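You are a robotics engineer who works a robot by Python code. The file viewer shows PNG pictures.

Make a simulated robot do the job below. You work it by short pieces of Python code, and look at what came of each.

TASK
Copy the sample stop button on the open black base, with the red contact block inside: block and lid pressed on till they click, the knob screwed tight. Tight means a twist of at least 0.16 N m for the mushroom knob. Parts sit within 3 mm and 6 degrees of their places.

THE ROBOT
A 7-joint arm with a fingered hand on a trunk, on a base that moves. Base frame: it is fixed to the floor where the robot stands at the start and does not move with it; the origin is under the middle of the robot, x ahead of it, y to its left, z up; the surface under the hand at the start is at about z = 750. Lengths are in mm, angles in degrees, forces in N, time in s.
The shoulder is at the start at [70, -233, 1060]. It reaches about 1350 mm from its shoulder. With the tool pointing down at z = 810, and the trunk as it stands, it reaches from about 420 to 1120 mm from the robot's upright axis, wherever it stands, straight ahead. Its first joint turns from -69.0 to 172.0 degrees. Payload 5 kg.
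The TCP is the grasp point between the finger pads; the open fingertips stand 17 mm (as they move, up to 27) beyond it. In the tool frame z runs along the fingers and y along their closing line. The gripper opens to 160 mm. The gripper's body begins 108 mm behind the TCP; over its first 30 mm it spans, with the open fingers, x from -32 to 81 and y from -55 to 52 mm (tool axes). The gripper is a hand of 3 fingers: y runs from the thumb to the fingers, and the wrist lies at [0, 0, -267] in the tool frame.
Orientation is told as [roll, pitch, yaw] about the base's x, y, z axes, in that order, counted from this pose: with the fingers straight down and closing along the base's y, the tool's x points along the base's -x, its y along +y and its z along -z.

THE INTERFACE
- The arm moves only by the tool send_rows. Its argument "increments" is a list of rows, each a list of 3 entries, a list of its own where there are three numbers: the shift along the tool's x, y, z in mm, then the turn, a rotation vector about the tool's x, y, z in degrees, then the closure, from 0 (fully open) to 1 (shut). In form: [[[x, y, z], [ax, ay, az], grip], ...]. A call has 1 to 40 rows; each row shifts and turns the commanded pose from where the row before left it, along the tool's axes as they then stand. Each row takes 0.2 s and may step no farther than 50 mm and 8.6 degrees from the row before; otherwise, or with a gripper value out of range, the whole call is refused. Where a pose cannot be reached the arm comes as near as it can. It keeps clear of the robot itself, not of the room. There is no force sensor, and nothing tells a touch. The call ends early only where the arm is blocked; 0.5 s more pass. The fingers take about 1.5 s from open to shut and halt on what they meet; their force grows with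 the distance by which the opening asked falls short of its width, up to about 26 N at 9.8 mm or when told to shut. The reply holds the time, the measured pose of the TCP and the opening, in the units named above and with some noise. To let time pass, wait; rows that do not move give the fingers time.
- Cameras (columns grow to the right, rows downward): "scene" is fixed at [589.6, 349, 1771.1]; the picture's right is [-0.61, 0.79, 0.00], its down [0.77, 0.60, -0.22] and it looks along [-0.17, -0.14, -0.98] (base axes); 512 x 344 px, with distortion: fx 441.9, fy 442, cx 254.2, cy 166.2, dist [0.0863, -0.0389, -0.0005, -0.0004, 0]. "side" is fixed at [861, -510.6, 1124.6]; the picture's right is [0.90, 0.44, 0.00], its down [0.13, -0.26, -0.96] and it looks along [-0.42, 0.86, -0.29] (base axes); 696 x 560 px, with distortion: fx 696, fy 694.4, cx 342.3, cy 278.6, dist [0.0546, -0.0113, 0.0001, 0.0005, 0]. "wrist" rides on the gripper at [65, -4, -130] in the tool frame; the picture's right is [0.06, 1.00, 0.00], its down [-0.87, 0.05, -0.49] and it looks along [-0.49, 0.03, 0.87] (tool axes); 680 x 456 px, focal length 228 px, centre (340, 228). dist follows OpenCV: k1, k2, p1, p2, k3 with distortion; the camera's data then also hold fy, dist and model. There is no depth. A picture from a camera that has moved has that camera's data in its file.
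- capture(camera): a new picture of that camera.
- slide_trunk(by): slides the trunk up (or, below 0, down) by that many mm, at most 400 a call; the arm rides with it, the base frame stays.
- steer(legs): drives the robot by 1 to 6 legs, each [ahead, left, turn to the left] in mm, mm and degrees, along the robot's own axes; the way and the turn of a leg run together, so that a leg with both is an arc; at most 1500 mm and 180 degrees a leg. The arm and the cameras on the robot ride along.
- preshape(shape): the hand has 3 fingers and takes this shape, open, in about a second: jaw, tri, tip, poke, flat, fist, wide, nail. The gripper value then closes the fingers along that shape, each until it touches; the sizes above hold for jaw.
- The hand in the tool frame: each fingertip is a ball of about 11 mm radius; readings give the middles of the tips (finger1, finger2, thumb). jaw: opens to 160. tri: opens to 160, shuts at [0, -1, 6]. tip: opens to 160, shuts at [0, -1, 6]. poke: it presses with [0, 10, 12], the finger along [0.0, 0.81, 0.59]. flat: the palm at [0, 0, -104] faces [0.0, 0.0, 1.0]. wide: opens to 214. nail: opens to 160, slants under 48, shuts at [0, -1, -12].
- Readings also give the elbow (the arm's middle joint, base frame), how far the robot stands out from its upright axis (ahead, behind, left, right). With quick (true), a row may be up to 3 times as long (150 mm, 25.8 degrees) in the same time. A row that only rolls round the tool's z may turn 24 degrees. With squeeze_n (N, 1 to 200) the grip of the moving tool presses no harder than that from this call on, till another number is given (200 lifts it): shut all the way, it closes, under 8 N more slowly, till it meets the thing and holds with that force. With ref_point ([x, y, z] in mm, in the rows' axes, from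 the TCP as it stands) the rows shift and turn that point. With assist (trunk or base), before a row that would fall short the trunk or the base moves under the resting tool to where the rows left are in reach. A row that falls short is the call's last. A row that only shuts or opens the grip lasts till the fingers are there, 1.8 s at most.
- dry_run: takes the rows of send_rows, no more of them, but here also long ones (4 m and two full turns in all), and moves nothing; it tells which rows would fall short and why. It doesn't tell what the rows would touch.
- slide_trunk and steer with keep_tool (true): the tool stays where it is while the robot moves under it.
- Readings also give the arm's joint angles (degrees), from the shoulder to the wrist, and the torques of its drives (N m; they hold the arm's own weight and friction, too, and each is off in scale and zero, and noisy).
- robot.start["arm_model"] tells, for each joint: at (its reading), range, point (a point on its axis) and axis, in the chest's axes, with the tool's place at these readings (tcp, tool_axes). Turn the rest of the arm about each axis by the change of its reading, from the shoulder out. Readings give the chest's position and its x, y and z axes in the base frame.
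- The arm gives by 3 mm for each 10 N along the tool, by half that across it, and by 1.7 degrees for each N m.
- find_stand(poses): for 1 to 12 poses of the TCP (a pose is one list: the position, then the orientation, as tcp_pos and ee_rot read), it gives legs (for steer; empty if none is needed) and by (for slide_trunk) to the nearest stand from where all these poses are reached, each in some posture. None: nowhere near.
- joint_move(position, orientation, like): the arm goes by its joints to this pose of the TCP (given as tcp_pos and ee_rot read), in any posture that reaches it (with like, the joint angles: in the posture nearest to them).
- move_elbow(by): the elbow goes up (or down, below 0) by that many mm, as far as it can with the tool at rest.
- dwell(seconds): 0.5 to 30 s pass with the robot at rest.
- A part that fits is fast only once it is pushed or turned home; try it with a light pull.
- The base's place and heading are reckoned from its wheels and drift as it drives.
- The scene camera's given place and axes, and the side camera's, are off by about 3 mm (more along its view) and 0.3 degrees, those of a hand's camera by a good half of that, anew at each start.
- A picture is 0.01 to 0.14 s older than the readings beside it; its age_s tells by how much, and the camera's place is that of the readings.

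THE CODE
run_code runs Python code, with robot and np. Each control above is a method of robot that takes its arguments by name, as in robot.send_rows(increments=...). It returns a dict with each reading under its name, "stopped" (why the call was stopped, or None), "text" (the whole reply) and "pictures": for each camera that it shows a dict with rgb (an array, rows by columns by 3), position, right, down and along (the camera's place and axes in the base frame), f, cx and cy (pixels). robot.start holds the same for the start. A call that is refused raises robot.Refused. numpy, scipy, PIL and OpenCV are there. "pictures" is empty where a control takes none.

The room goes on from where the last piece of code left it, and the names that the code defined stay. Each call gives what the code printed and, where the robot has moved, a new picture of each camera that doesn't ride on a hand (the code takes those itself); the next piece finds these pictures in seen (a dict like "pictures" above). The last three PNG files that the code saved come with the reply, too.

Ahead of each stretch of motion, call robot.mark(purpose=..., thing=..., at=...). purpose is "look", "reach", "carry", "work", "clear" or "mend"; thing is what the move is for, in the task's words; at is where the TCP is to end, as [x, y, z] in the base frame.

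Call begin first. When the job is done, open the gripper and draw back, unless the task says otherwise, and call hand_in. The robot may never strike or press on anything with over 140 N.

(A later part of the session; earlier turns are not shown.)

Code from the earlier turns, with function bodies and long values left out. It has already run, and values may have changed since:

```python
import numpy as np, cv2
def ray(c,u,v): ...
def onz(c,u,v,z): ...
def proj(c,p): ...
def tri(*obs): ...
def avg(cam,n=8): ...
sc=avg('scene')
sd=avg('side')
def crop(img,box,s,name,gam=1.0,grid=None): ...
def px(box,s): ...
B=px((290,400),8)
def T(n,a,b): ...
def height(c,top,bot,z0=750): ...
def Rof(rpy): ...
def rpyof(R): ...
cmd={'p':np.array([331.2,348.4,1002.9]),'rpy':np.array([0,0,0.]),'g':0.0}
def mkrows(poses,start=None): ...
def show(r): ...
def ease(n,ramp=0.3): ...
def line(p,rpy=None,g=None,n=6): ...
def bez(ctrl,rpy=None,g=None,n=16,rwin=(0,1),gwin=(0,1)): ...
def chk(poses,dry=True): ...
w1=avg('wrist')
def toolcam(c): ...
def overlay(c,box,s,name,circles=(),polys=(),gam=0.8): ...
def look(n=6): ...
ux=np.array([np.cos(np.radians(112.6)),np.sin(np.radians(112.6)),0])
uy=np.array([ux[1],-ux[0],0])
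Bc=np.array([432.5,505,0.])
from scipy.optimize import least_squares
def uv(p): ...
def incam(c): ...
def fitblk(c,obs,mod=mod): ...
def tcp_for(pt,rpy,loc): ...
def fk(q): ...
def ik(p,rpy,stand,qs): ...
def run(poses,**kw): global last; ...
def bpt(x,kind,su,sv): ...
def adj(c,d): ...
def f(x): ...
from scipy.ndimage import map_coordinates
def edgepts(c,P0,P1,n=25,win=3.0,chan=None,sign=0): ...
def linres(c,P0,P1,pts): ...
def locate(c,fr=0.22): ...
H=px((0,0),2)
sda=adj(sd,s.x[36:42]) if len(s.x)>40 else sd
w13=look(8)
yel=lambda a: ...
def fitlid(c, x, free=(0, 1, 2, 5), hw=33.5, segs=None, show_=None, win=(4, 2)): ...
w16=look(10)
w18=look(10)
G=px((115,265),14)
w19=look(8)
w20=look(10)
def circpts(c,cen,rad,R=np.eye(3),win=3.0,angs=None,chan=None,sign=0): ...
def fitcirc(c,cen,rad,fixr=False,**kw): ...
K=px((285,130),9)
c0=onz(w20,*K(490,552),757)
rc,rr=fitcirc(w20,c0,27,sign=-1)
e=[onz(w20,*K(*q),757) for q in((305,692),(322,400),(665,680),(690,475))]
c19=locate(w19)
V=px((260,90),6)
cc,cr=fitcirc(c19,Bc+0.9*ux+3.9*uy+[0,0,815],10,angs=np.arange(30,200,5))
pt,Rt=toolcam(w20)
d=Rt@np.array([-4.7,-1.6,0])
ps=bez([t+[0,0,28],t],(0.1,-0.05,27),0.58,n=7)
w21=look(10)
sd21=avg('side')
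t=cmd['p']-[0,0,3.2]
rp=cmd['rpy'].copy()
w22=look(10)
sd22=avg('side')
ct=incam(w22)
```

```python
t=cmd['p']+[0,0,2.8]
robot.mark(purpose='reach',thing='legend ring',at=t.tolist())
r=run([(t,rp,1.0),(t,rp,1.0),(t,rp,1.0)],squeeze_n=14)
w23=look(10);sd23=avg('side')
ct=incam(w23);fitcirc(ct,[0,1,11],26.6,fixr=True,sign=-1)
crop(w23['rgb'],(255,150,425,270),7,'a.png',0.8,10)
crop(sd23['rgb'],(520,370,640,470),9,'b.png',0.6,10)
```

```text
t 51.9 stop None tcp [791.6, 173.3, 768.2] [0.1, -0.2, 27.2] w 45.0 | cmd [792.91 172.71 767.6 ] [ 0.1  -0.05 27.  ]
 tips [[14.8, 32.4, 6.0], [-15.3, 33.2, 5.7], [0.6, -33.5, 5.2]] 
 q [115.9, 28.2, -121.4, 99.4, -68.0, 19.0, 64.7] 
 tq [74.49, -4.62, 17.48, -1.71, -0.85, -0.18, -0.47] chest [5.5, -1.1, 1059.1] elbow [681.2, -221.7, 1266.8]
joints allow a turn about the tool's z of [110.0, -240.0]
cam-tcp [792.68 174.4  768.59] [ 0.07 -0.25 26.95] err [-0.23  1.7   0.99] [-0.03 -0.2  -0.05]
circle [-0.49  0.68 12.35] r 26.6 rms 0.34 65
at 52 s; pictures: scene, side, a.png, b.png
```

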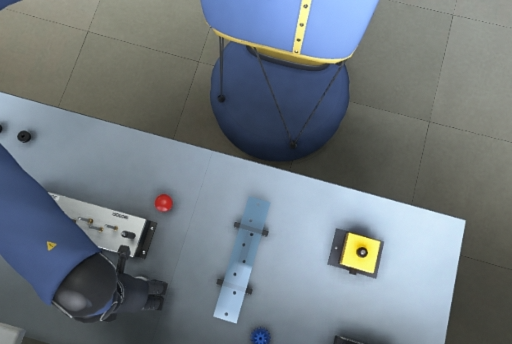

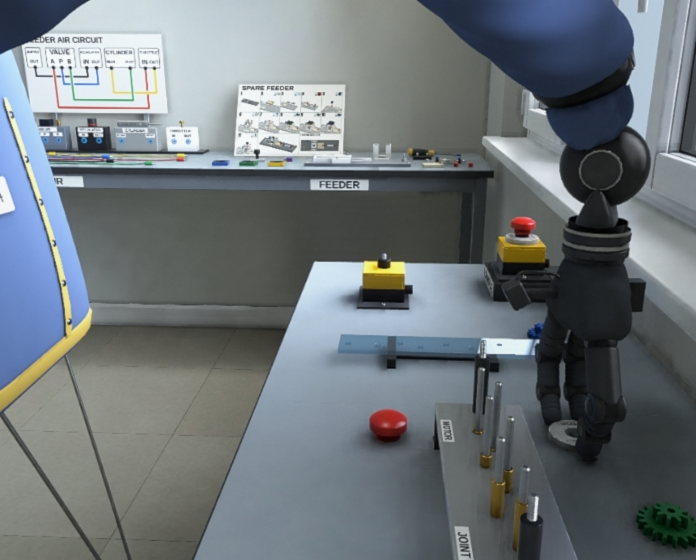

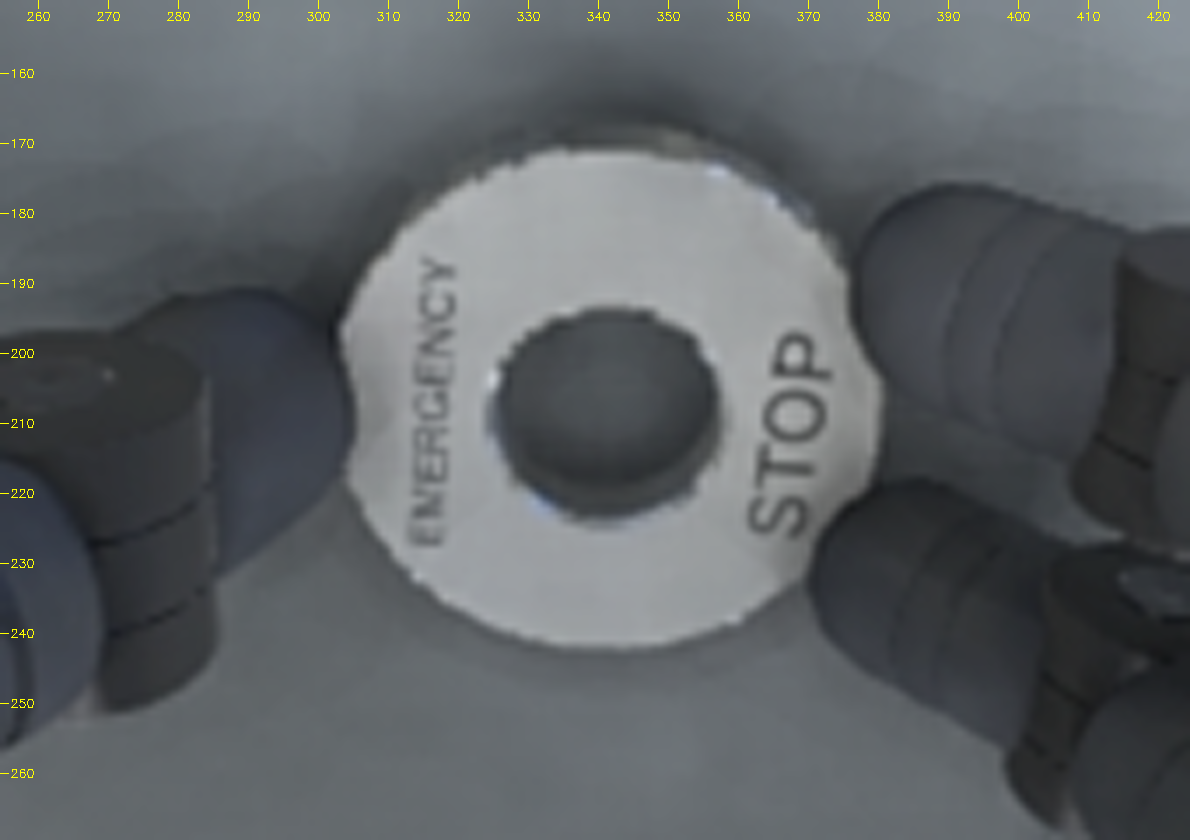

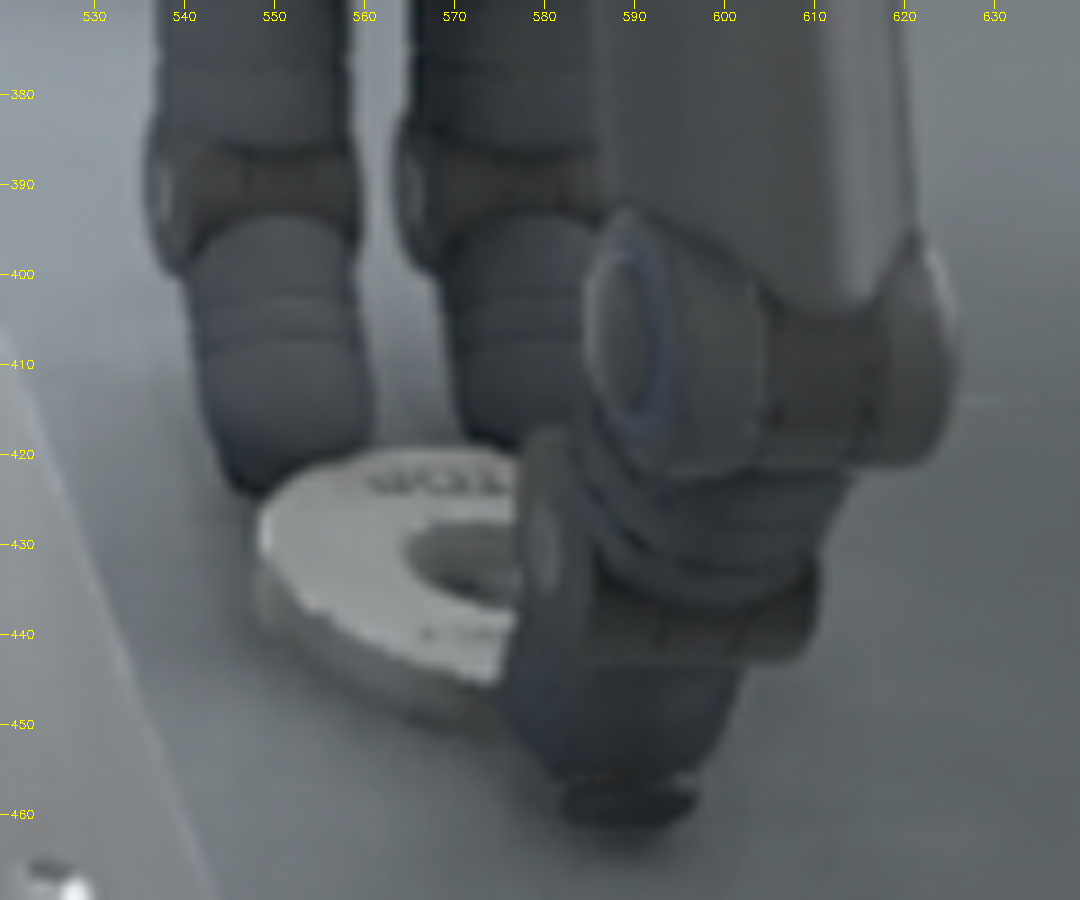

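```python
t=cmd['p'].copy()
robot.mark(purpose='carry',thing='legend ring',at=[436,505,823])
r=run([(t+[0,0,z],rp,1.0) for z in(2,5,10)])
w24=look(10);sd24=avg('side')
RA=np.r_[np.arange(-55,50,5),np.arange(135,240,5)]
ct=incam(w24);fitcirc(ct,[0,1,12],26.6,fixr=True,sign=-1,angs=RA)
crop(w24['rgb'],(255,150,425,270),7,'a.png',0.8,10)
crop(sd24['rgb'],(520,370,640,470),9,'b.png',0.6,10)
```

```text
t 53.0 stop None tcp [794.1, 174.0, 778.5] [0.0, -0.2, 27.2] w 45.0 | cmd [792.91 172.71 777.6 ] [ 0.1  -0.05 27.  ]
 tips [[14.8, 32.4, 6.0], [-15.3, 33.2, 5.7], [0.6, -33.5, 5.2]] 
 q [117.1, 27.9, -121.9, 99.4, -68.0, 20.0, 64.7] 
 tq [74.18, -4.27, 18.19, -2.46, -0.89, -0.16, -0.47] chest [5.2, -0.9, 1058.4] elbow [674.5, -221.6, 1275.2]
joints allow a turn about the tool's z of [110.0, -240.0]
cam-tcp [791.61 174.63 778.41] [ 0.03 -0.27 27.03] err [-1.31  1.92  0.81] [-0.07 -0.22  0.03]
circle [-0.57  0.87 12.52] r 26.6 rms 0.22 41
at 53 s; pictures: scene, side, a.png, b.png
```

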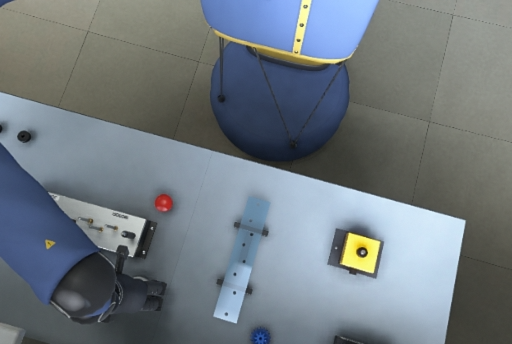

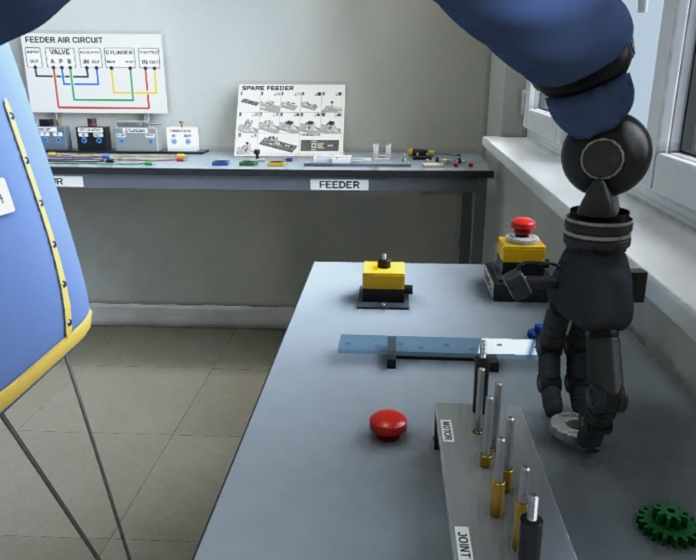

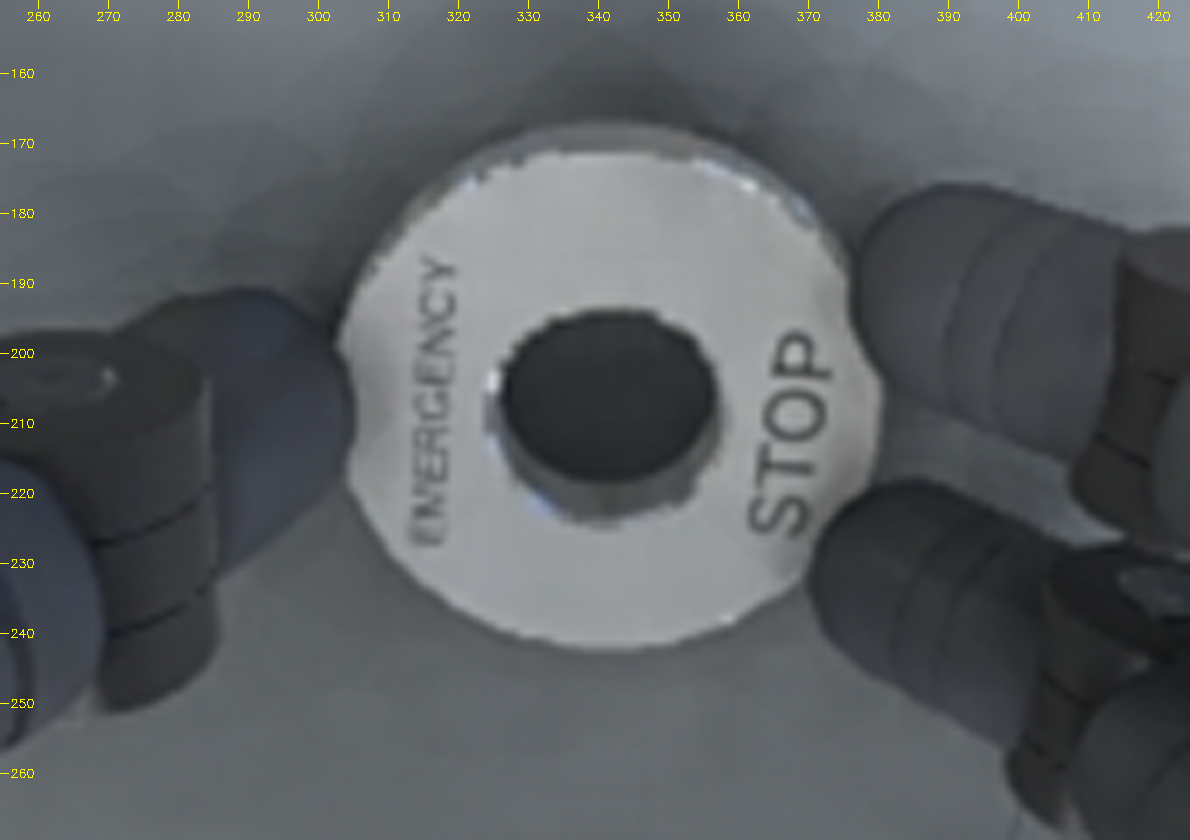

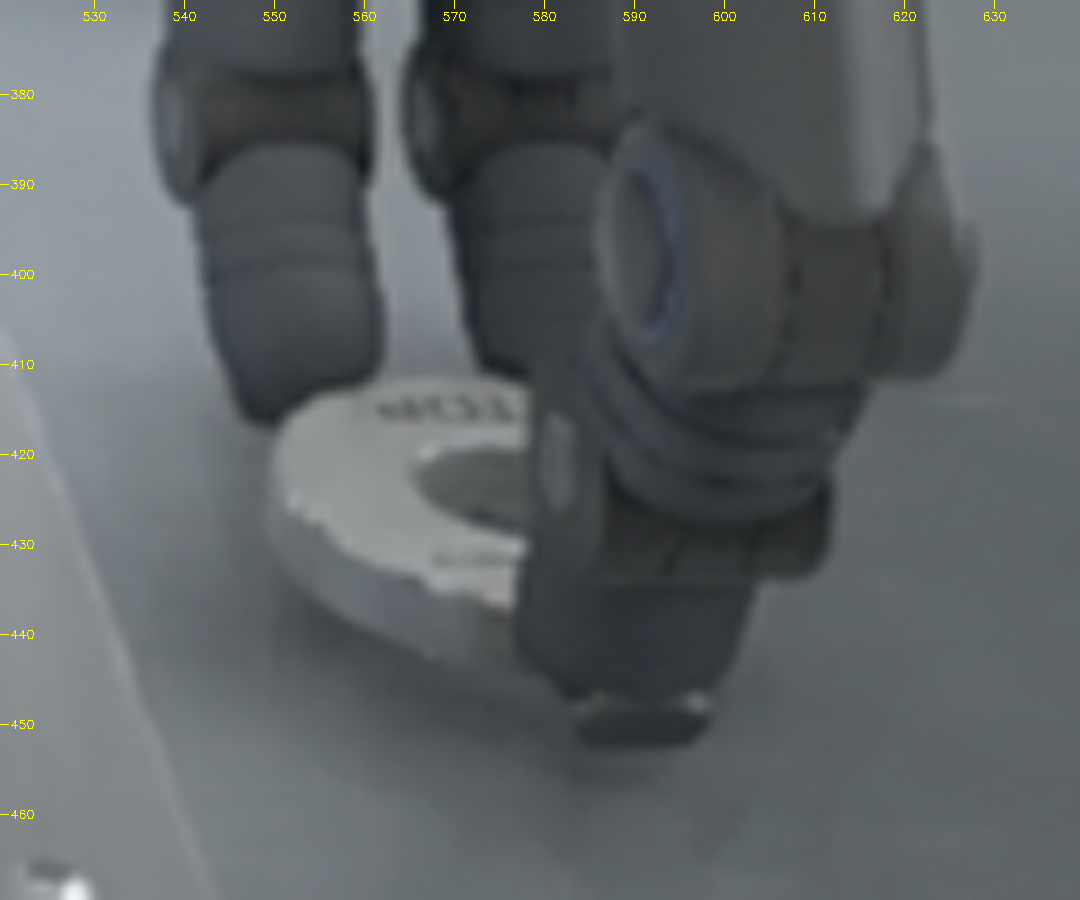

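```python
t=Bc-1.5*ux+5.3*uy+[0,0,843]
robot.mark(purpose='carry',thing='legend ring',at=[t[0],t[1],824])
ps=bez([(793,180,890),(620,350,890),t+[0,0,75],t],(0,0,113.5),n=20,rwin=(0.1,0.88))
chk(ps,False);print(np.array([p[0] for p in ps]).round(0).tolist())
r=run(ps)
w25=look(10);sd25=avg('side')
ct=incam(w25);rcen,_=fitcirc(ct,[-.5,.8,12.4],26.6,fixr=True,angs=RA)
c25=locate(w25)
crop(w25['rgb'],(255,90,425,270),6,'a.png',1.2,10)
crop(sd25['rgb'],(335,215,435,315),10,'b.png',0.7,10)
```

```text
20 rows max 35.02886128608807 7.08101387655751
[[793.0, 173.0, 782.0], [791.0, 176.0, 795.0], [785.0, 183.0, 814.0], [771.0, 198.0, 833.0], [751.0, 218.0, 849.0], [728.0, 241.0, 861.0], [703.0, 264.0, 870.0], [678.0, 288.0, 877.0], [653.0, 312.0, 882.0], [628.0, 335.0, 886.0], [602.0, 359.0, 889.0], [576.0, 383.0, 890.0], [550.0, 406.0, 891.0], [524.0, 430.0, 890.0], [498.0, 453.0, 887.0], [475.0, 474.0, 882.0], [455.0, 491.0, 873.0], [442.0, 502.0, 860.0], [438.0, 505.0, 848.0], [438.0, 506.0, 843.0]]
t 58.0 stop None tcp [437.8, 507.2, 842.8] [0.2, -0.2, 113.6] w 44.7 | cmd [437.97 505.65 843.  ] [  0.    0.  113.5]
 tips [[14.8, 32.4, 6.0], [-15.3, 33.2, 5.7], [0.6, -33.5, 5.2]] 
 q [124.1, -8.9, -110.1, 96.9, -60.0, 30.3, 17.5] 
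 tq [63.62, 11.77, 15.4, -4.73, -0.69, -0.32, -0.42] chest [4.2, 1.5, 1059.4] elbow [534.0, 104.6, 1359.2]
joints allow a turn about the tool's z of [160.0, -120.0]
cam-tcp [437.48 507.67 843.52] [  0.2   -0.27 113.39] err [-0.49  2.01  0.52] [ 0.2  -0.27 -0.11]
circle [ 0.16  0.44 11.04] r 26.6 rms 0.38 38
located tcp uv [  1.13   4.69 841.17] [  0.2   -0.27 113.38] rms 0.14 cmd uv [ -1.5   5.3 843. ]
at 58 s; pictures: scene, side, a.png, b.png
```

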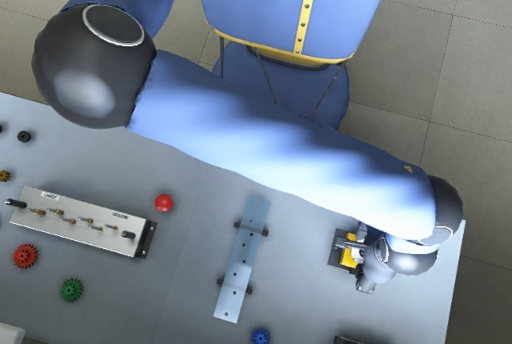

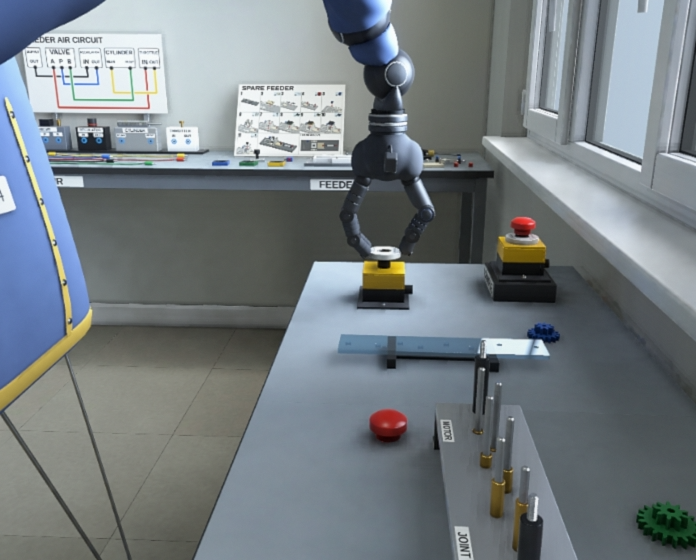

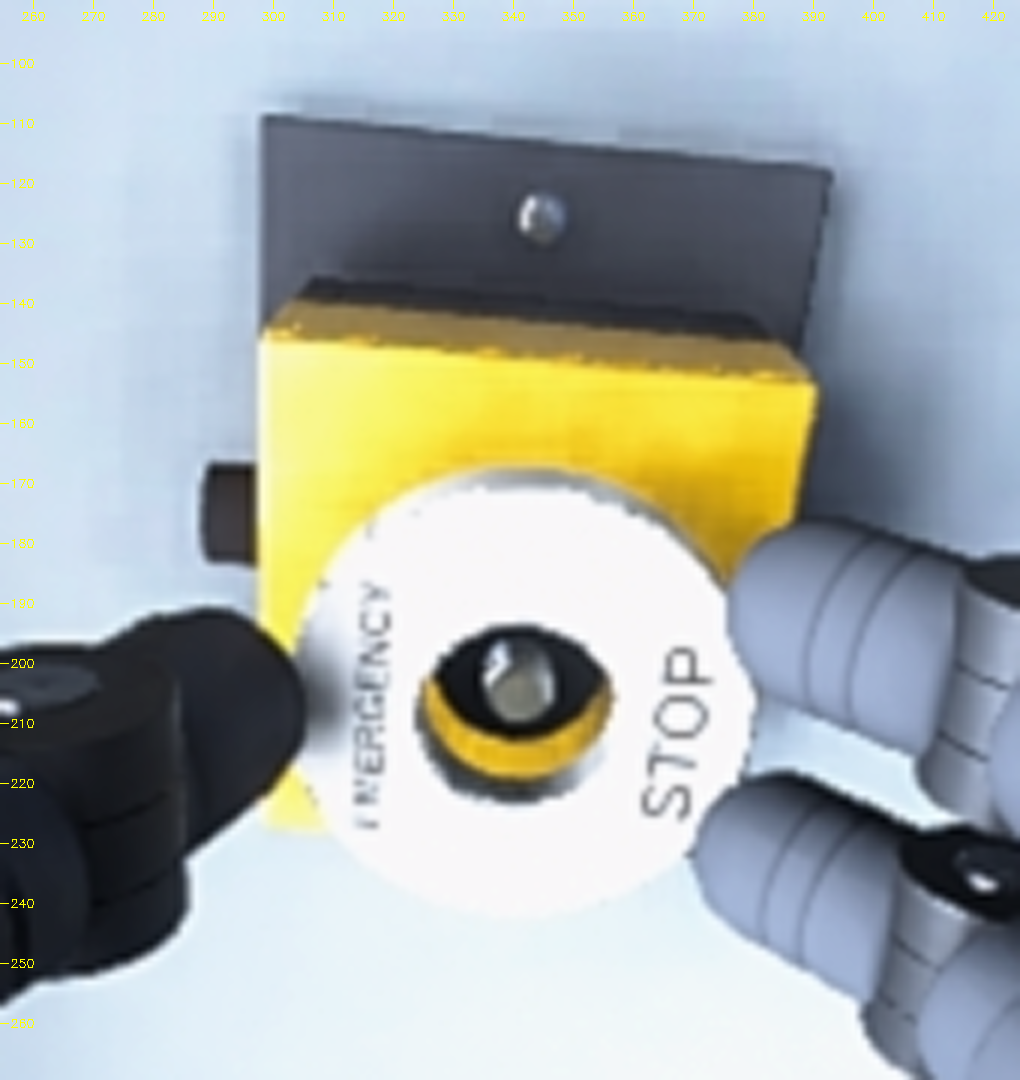

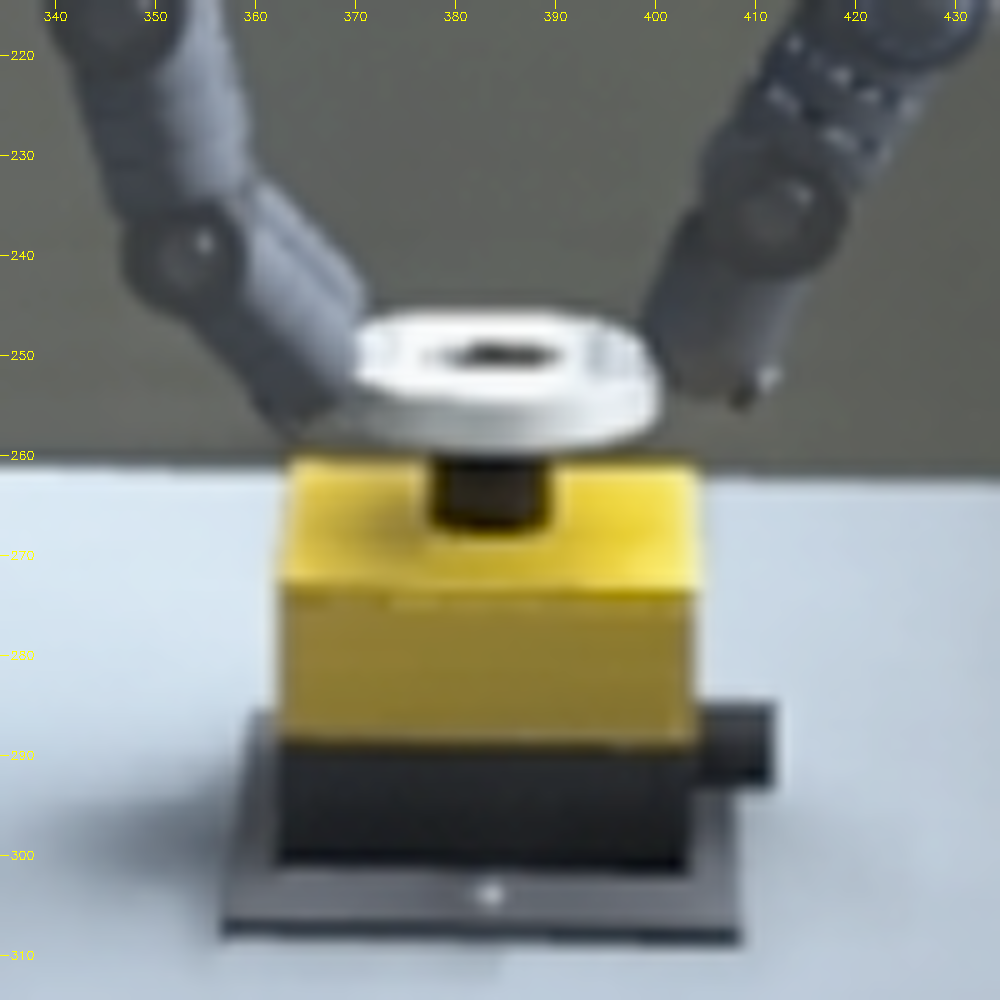

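```python
p=cmd['p']-0.5*ux-0.3*uy;rp=np.array([-0.1,0.15,113.5])
robot.mark(purpose='carry',thing='legend ring',at=(p-[0,0,19.3]).tolist())
r=run([(p-[0,0,z],rp,1) for z in(2,4.5,7,10,13.5,17,19.3)])
w26=look(10);sd26=avg('side')
ct=incam(w26);rcen,_=fitcirc(ct,[-.5,.8,12.4],26.6,fixr=True,angs=RA)
c26=locate(w26)
crop(w26['rgb'],(255,90,425,270),6,'a.png',1.2,10)
crop(sd26['rgb'],(335,215,435,315),10,'b.png',0.7,10)
```

```text
t 59.8 stop None tcp [438.3, 506.7, 828.4] [-0.1, 0.0, 113.4] w 42.0 | cmd [437.88 505.08 823.7 ] [ -0.1    0.15 113.5 ]
 tips [[15.2, 28.6, 5.0], [-14.5, 27.7, 5.4], [-0.3, -33.2, 5.4]] 
 q [123.1, -9.2, -110.7, 97.1, -59.8, 28.9, 17.7] 
 tq [54.05, 7.17, 10.63, -1.69, -0.5, -0.37, -0.37] chest [4.6, 0.8, 1060.1] elbow [533.6, 111.1, 1347.7]
joints allow a turn about the tool's z of [160.0, -120.0]
cam-tcp [437.83 507.87 827.39] [ -0.03   0.   113.46] err [-0.05  2.8   3.69] [ 0.07 -0.15 -0.04]
circle [-0.07  0.13 13.3 ] r 26.6 rms 0.45 42
located tcp uv [  0.26   5.41 826.14] [ -0.03   0.   113.31] rms 0.15 cmd uv [ -2.    5.  823.7]
at 60 s; pictures: scene, side, a.png, b.png
```

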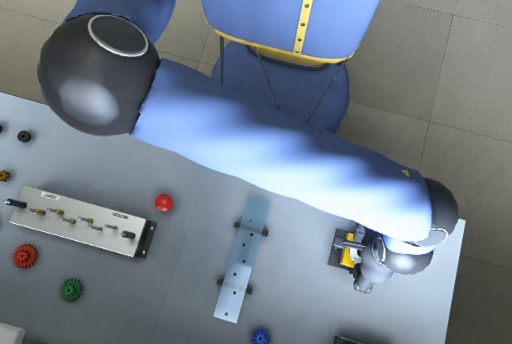

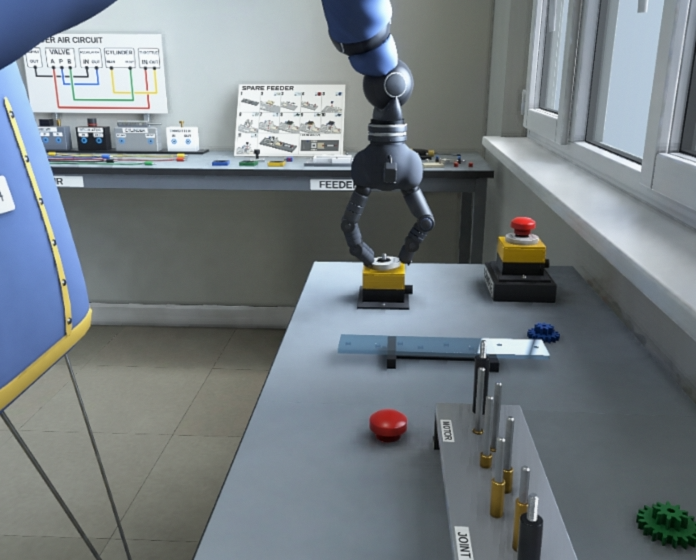

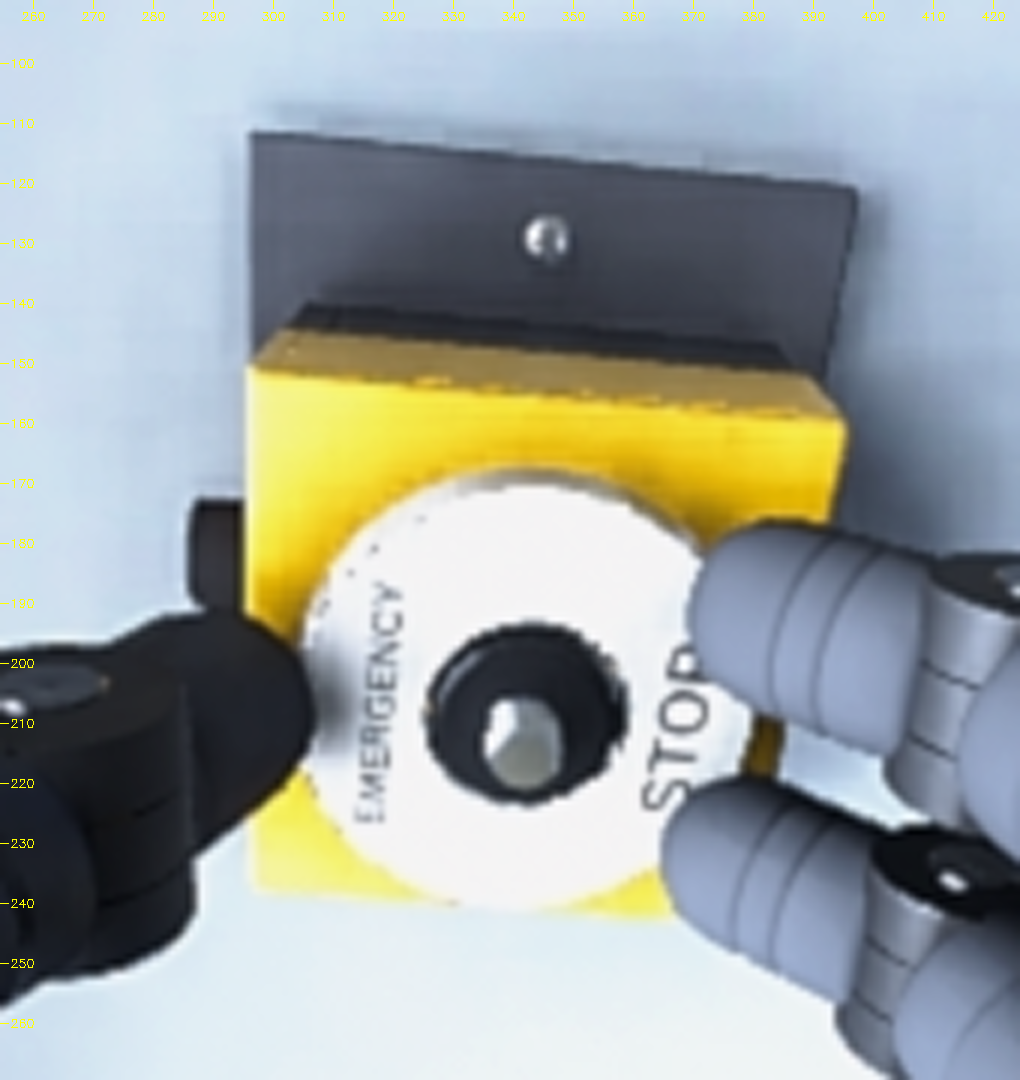

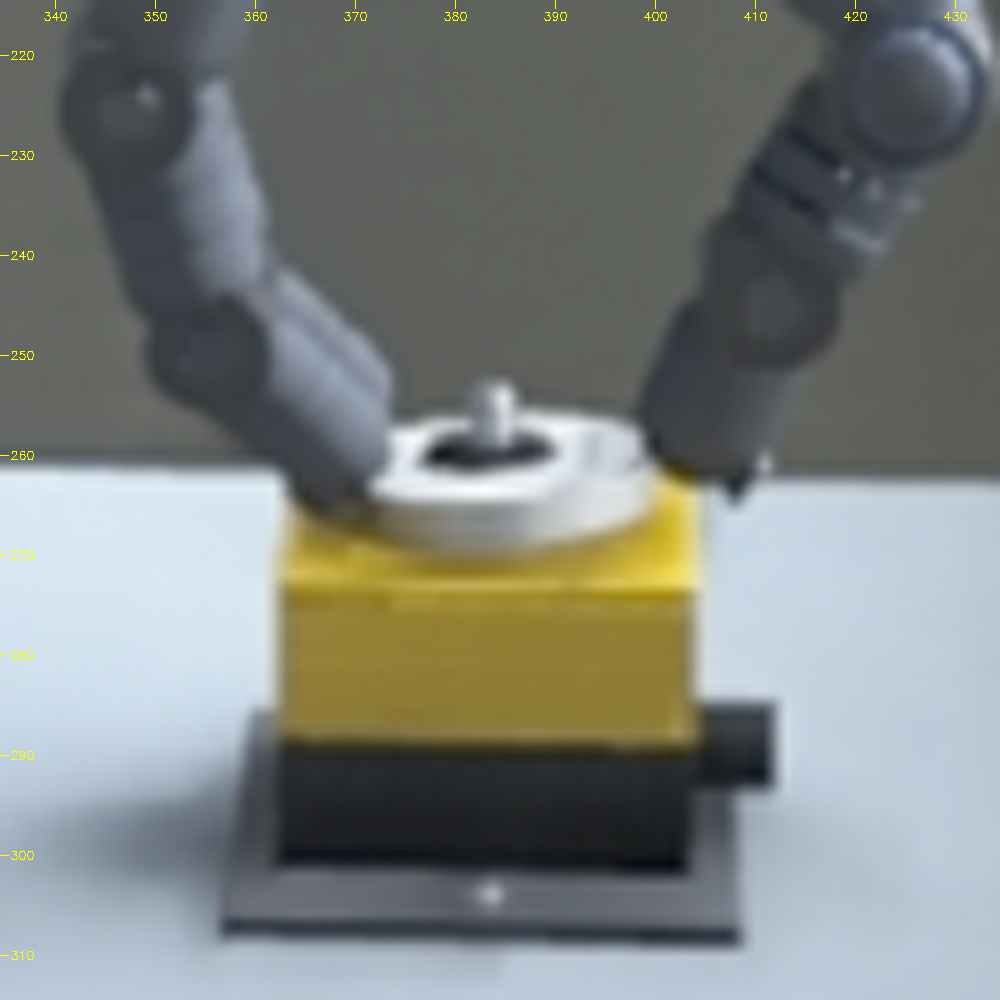

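```python
p=cmd['p'].copy()
robot.mark(purpose='mend',thing='legend ring',at=[p[0],p[1],830])
r=run([(np.array([p[0],p[1],827.]),rp,1.0),(np.array([p[0],p[1],829.]),rp,1.0),(np.array([p[0],p[1],829.]),rp,0.63)])
w27=look(10);sd27=avg('side')
c27=locate(w27)
crop(w27['rgb'],(255,90,425,270),6,'a.png',1.2,10)
crop(sd27['rgb'],(335,215,435,315),10,'b.png',0.7,10)
```

```text
t 61.5 stop None tcp [438.0, 506.3, 829.1] [-0.4, 0.3, 113.6] w 58.3 | cmd [437.88 505.08 829.  ] [ -0.1    0.15 113.5 ]
 tips [[14.0, 39.7, 7.1], [-15.6, 40.2, 7.0], [-1.0, -40.1, 4.4]] 
 q [123.3, -9.2, -110.6, 97.4, -60.0, 28.8, 17.9] 
 tq [64.74, 11.13, 15.27, -4.31, -0.73, -0.26, -0.47] chest [4.0, 0.4, 1059.1] elbow [534.9, 109.3, 1350.4]
joints allow a turn about the tool's z of [160.0, -120.0]
cam-tcp [436.37 505.81 828.42] [ -0.36   0.14 113.44] err [-1.52  0.73 -0.58] [-0.26 -0.01 -0.06]
located tcp uv [  0.17   4.21 827.04] [ -0.36   0.14 113.36] rms 0.14 cmd uv [ -2.   5. 829.]
at 62 s; pictures: scene, side, a.png, b.png
```

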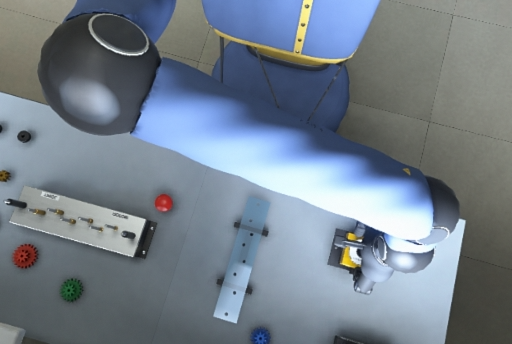

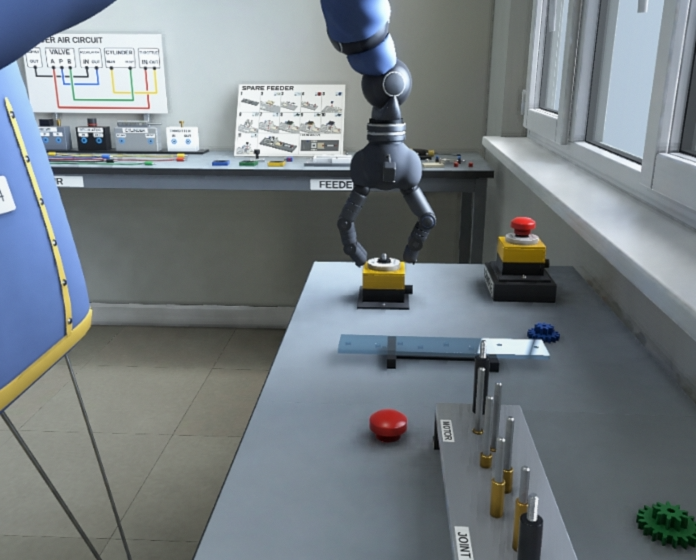

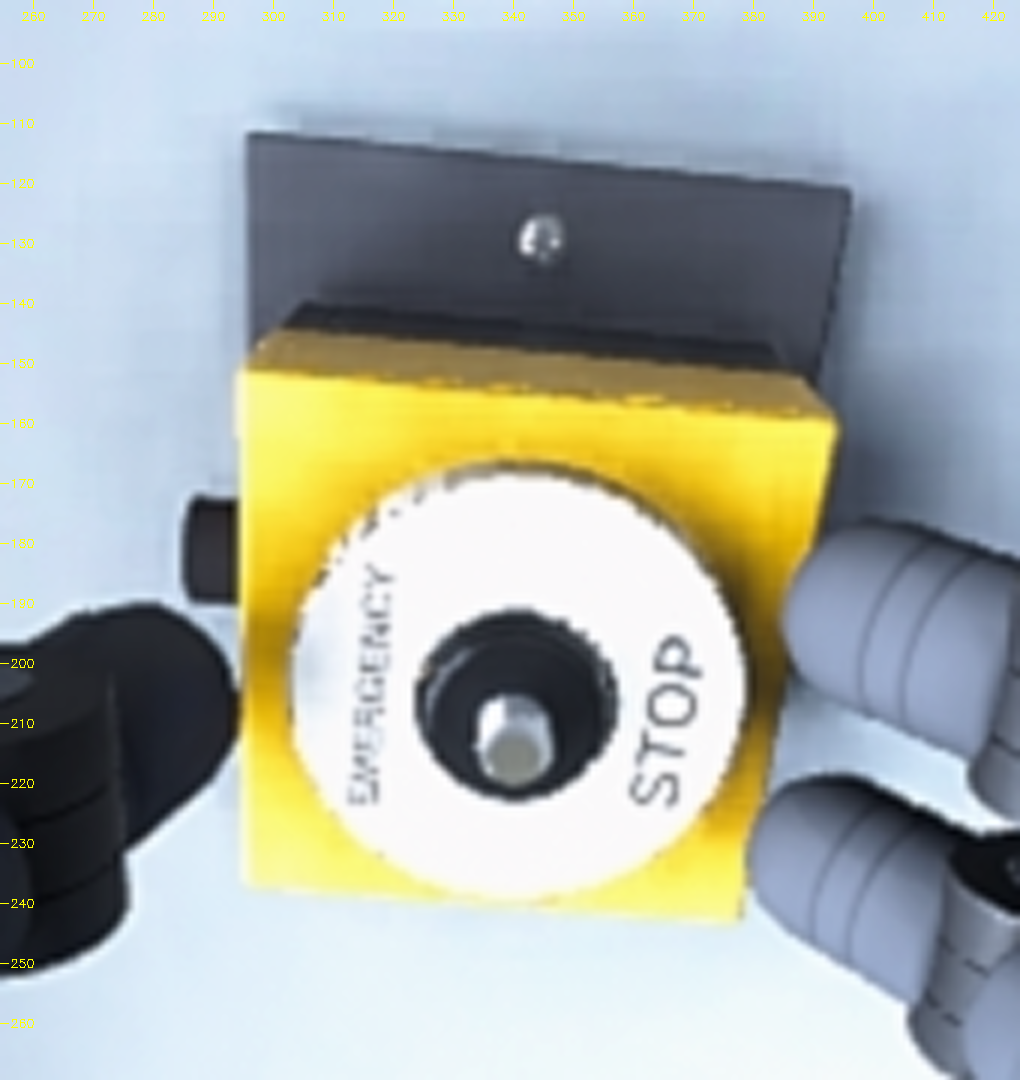

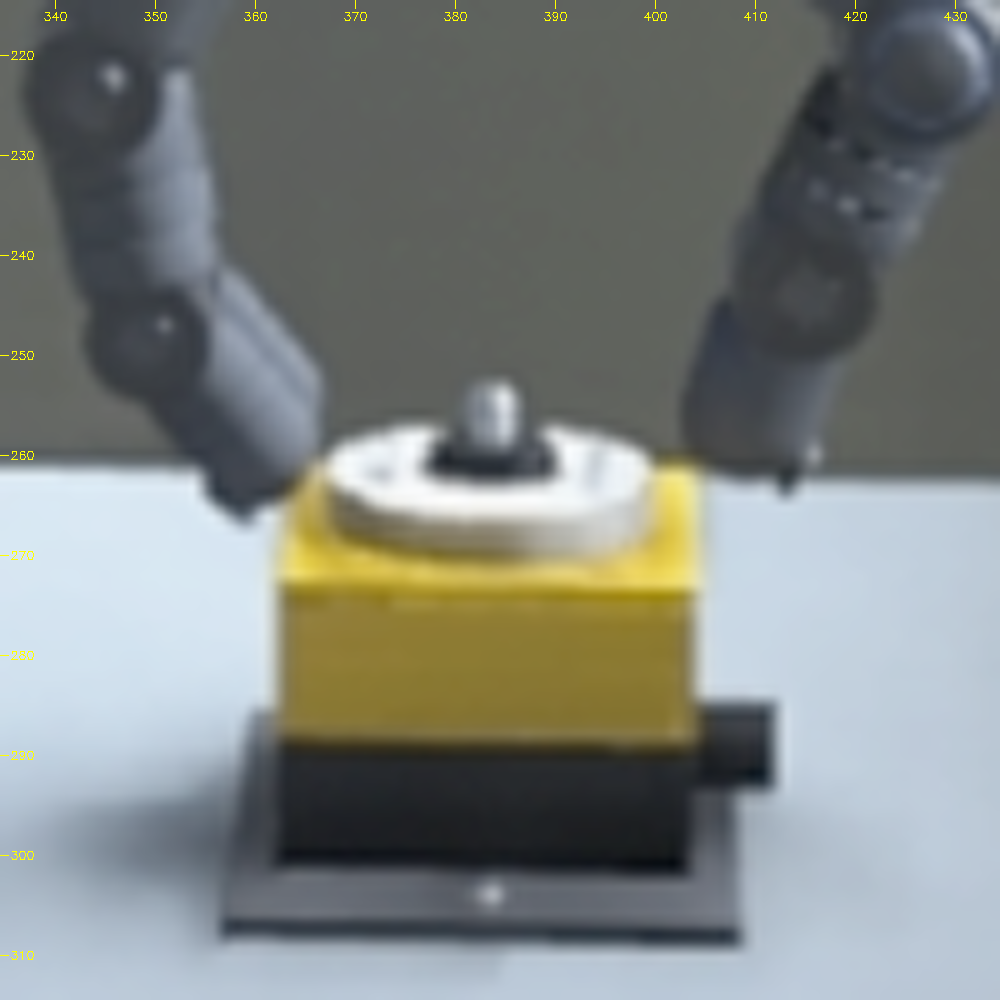

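```python
rc,_=fitcirc(c27,Bc+.9*ux+4*uy+[0,0,809.4],26.6,angs=np.r_[np.arange(0,360,5)],chan=lambda a:a[...,2],sign=-1);print(uv(rc))
V2=px((255,90),6)
e=[onz(c27,*V2(*q),809.4) for q in((364,805),(383,567),(655,808),(682,637))];print('text',[np.degrees(np.arctan2(*(e[i]-e[i+1])[1::-1])) for i in(0,2)])
print('pin',tri((w1,*H(5,508)),(sda,483,341)))
crop(sd['rgb'],(360,400,415,450),18,'a.png',0.6,10)
crop(w13['rgb'],(345,250,410,310),14,'b.png',0.8,10)
crop(sd['rgb'],(495,208,550,252),18,'c.png',0.7,10)
```

```text
circle [435.78 507.55 809.4 ] r 26.81 rms 0.32 70
[  1.09   4.01 809.4 ]
text [np.float64(109.9372281665214), np.float64(111.93715880094427)]
pin (array([709.9 ,  99.33, 869.85]), [0.5, 0.5])
at 62 s; pictures: a.png, b.png, c.png
```

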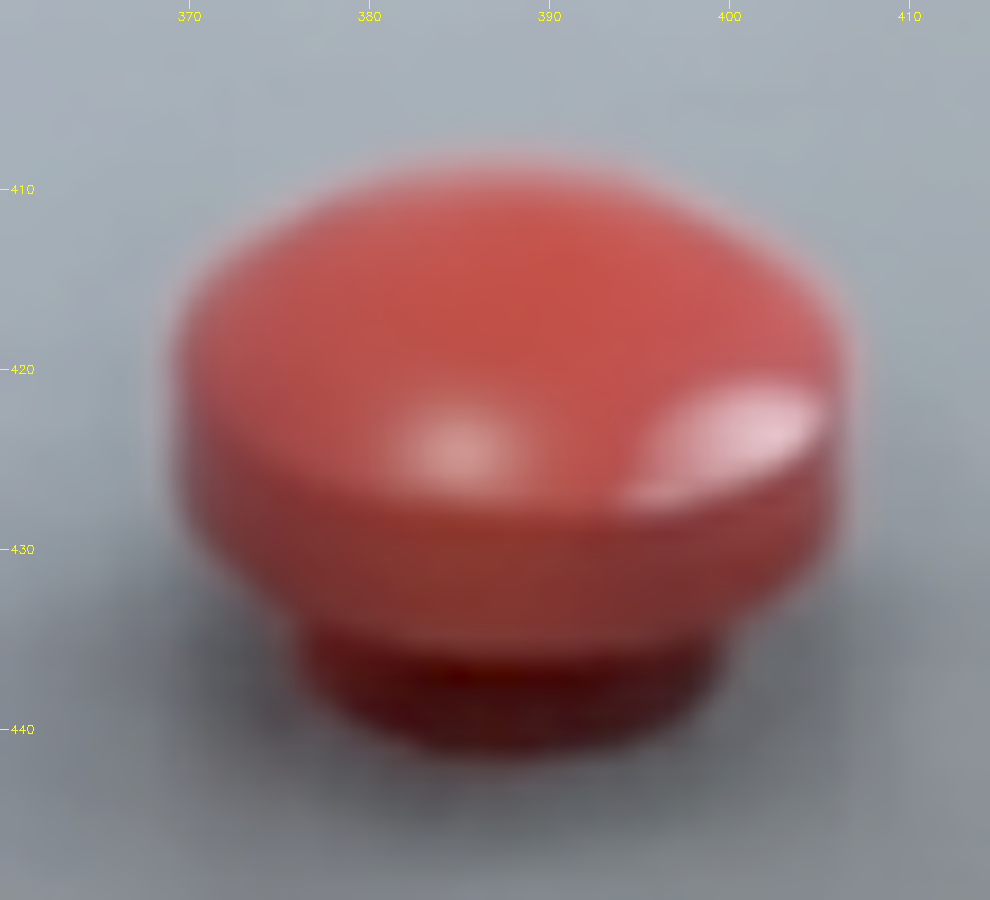

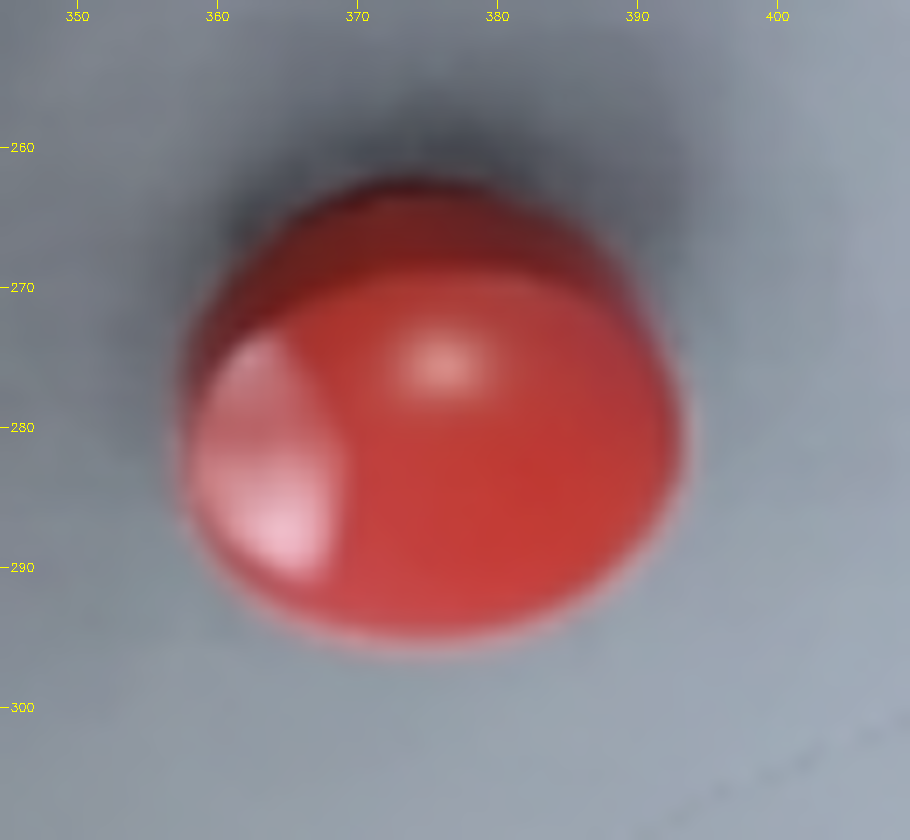

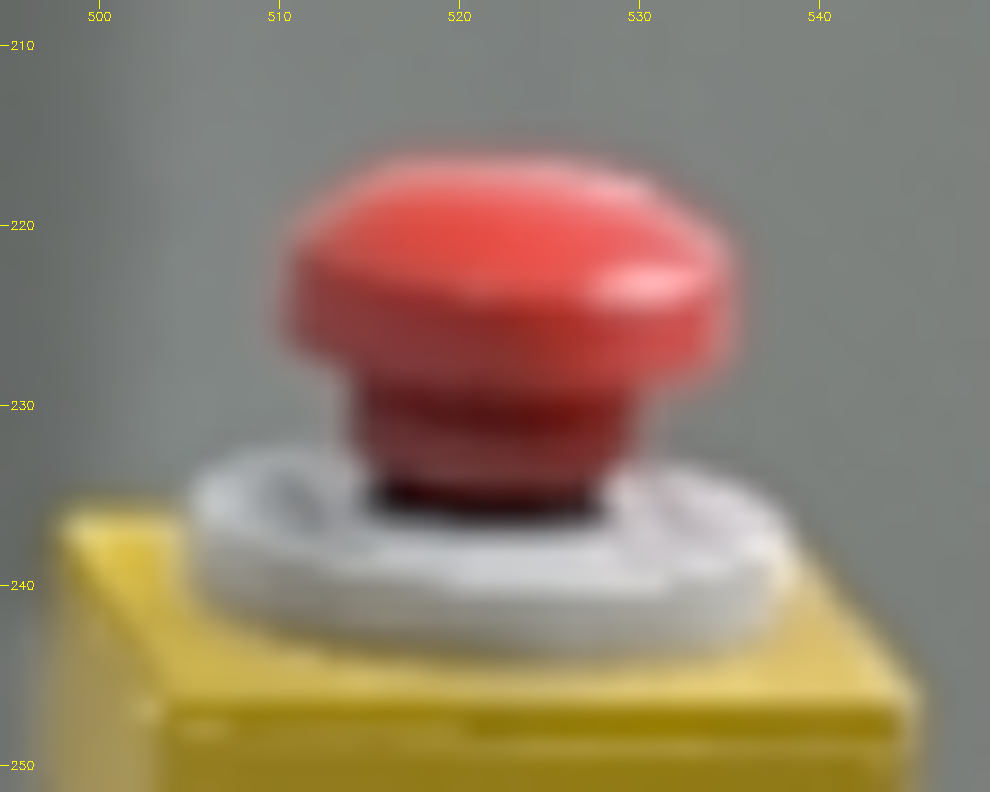

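```python
N=px((360,400),18);M=px((345,250),14)
fr=onz(sda,*N(510,762),749);dirv=(fr-sda['position']);dirv[2]=0;dirv/=np.linalg.norm(dirv)
depth=(fr+12.5*dirv+[0,0,15]-sda['position'])@sda['along'];rk=(845-178)/18/696*depth/2;rn=(725-297)/18/696*depth/2
kc=fr+rn*dirv;print('knob c',kc,'r',rk,rn)
def zat(c,pix,xy):
    o,d=ray(c,*pix);t=np.dot(xy[:2]-o[:2],d[:2])/np.dot(d[:2],d[:2]);return (o+t*d)[2]
print('band',zat(sda,N(510,655),kc-rk*dirv),zat(sda,N(510,512),kc-rk*dirv),'dome<',zat(sda,N(510,160),kc+8*dirv))
red=lambda a:a[...,0]-(a[...,1]+a[...,2])/2
k13,_=fitcirc(w13,onz(w13,*M(437,455),769),19.5,angs=np.arange(-60,60,5),chan=red)
print(onz(w13,*M(437,455),769),onz(w13,*M(180,445),769),onz(w13,*M(692,440),769),onz(w13,*M(440,268),769))
ps=bez([(438,505,910),(560,290,900),(615,92,900),(615,92,815)],(0,0,205),0.64,n=18,rwin=(0.06,0.92))
chk(ps)
for y in(205,290,0,-35):
    print(y,ik((437,506,835),(0,0,y),(1,-1,23.1),np.array([122,-9,-110,97,-60,29,18-(y-113.)]))[0])
```

```text
knob c [617.73  91.16 749.  ] r 19.331809797612383 12.404819480326987
band 759.8277111499341 768.8388811905068 dome< 776.4335738071255
circle [609.84  90.84 769.  ] r 25.83 rms 0.42 24
[615.52  93.2  769.  ] [634.77  88.05 769.  ] [596.09  95.77 769.  ] [612.9   74.86 769.  ]
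18 rows max 35.78505746816679 7.546437181213397
every row is in reach
fingertips at the last pose, as now bent (base frame): [[646.0, 64.0, 808.0], [619.0, 51.0, 808.0], [598.0, 131.0, 810.0]]
205 [ 122.87   -8.91 -110.15   97.05  -60.34   29.31  -74.03]
290 [ 126.61  -10.17 -114.24   97.8   -53.87   31.75 -156.47]
0 [ 121.61   -8.53 -108.77   96.81  -62.44   28.43  130.18]
-35 [ 119.45   -7.97 -106.4    96.36  -65.94   26.88  163.91]
at 62 s; pictures: scene, side
```

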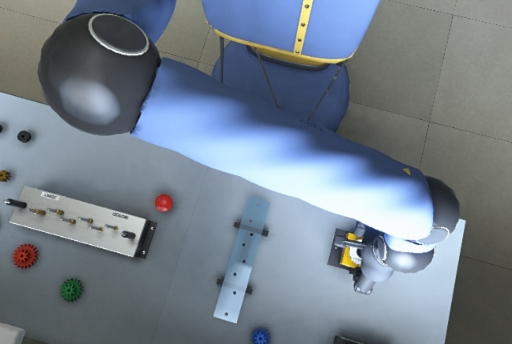

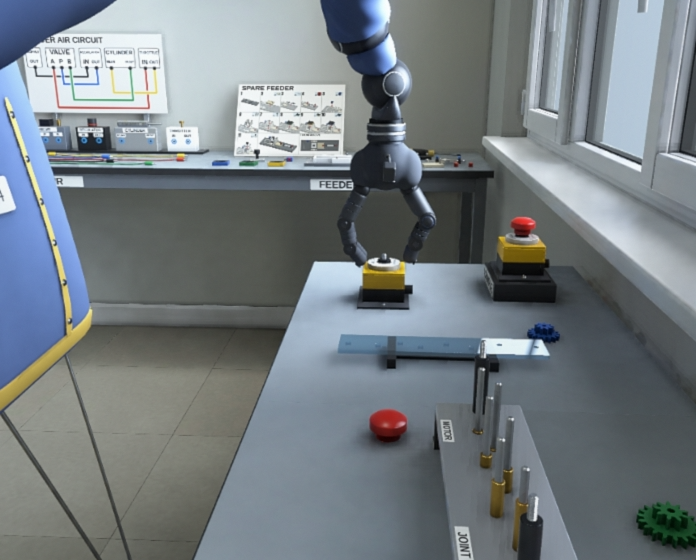

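```python
robot.mark(purpose='reach',thing='mushroom knob',at=[616,92,770])
ps=bez([(438,505,915),(560,290,900),(616,91,895),(616,91,808)],(0,0,205),0.65,n=18,rwin=(0.07,0.92))
chk(ps,False);r=run(ps)
w28=look(10);sd28=avg('side')
crop(w28['rgb'],(0,0,680,456),2,'a.png',0.8)
crop(w28['rgb'],(300,150,380,230),12,'b.png',0.9,10)
```

```text
18 rows max 36.13673983634938 7.635238228110502
t 65.6 stop None tcp [617.6, 92.4, 808.2] [0.0, 0.1, -155.0] w 57.0 | cmd [616.  91. 808.] [  0.   0. 205.]
 tips [[15.2, 39.4, 7.4], [-15.6, 40.2, 7.0], [-1.0, -40.1, 4.4]] 
 q [129.7, 33.6, -126.6, 127.7, -60.9, 18.0, -93.9] 
 tq [56.97, -6.62, 14.5, -1.93, -0.76, -0.26, -0.43] chest [5.6, -2.8, 1059.4] elbow [622.5, -298.8, 1350.6]
joints allow a turn about the tool's z of [260.0, -80.0]
cam-tcp [615.56  93.06 807.18] [  -0.14    0.1  -155.15] err [-0.44  2.06 -0.82] [  -0.14    0.1  -360.15]
at 66 s; pictures: scene, side, a.png, b.png
```

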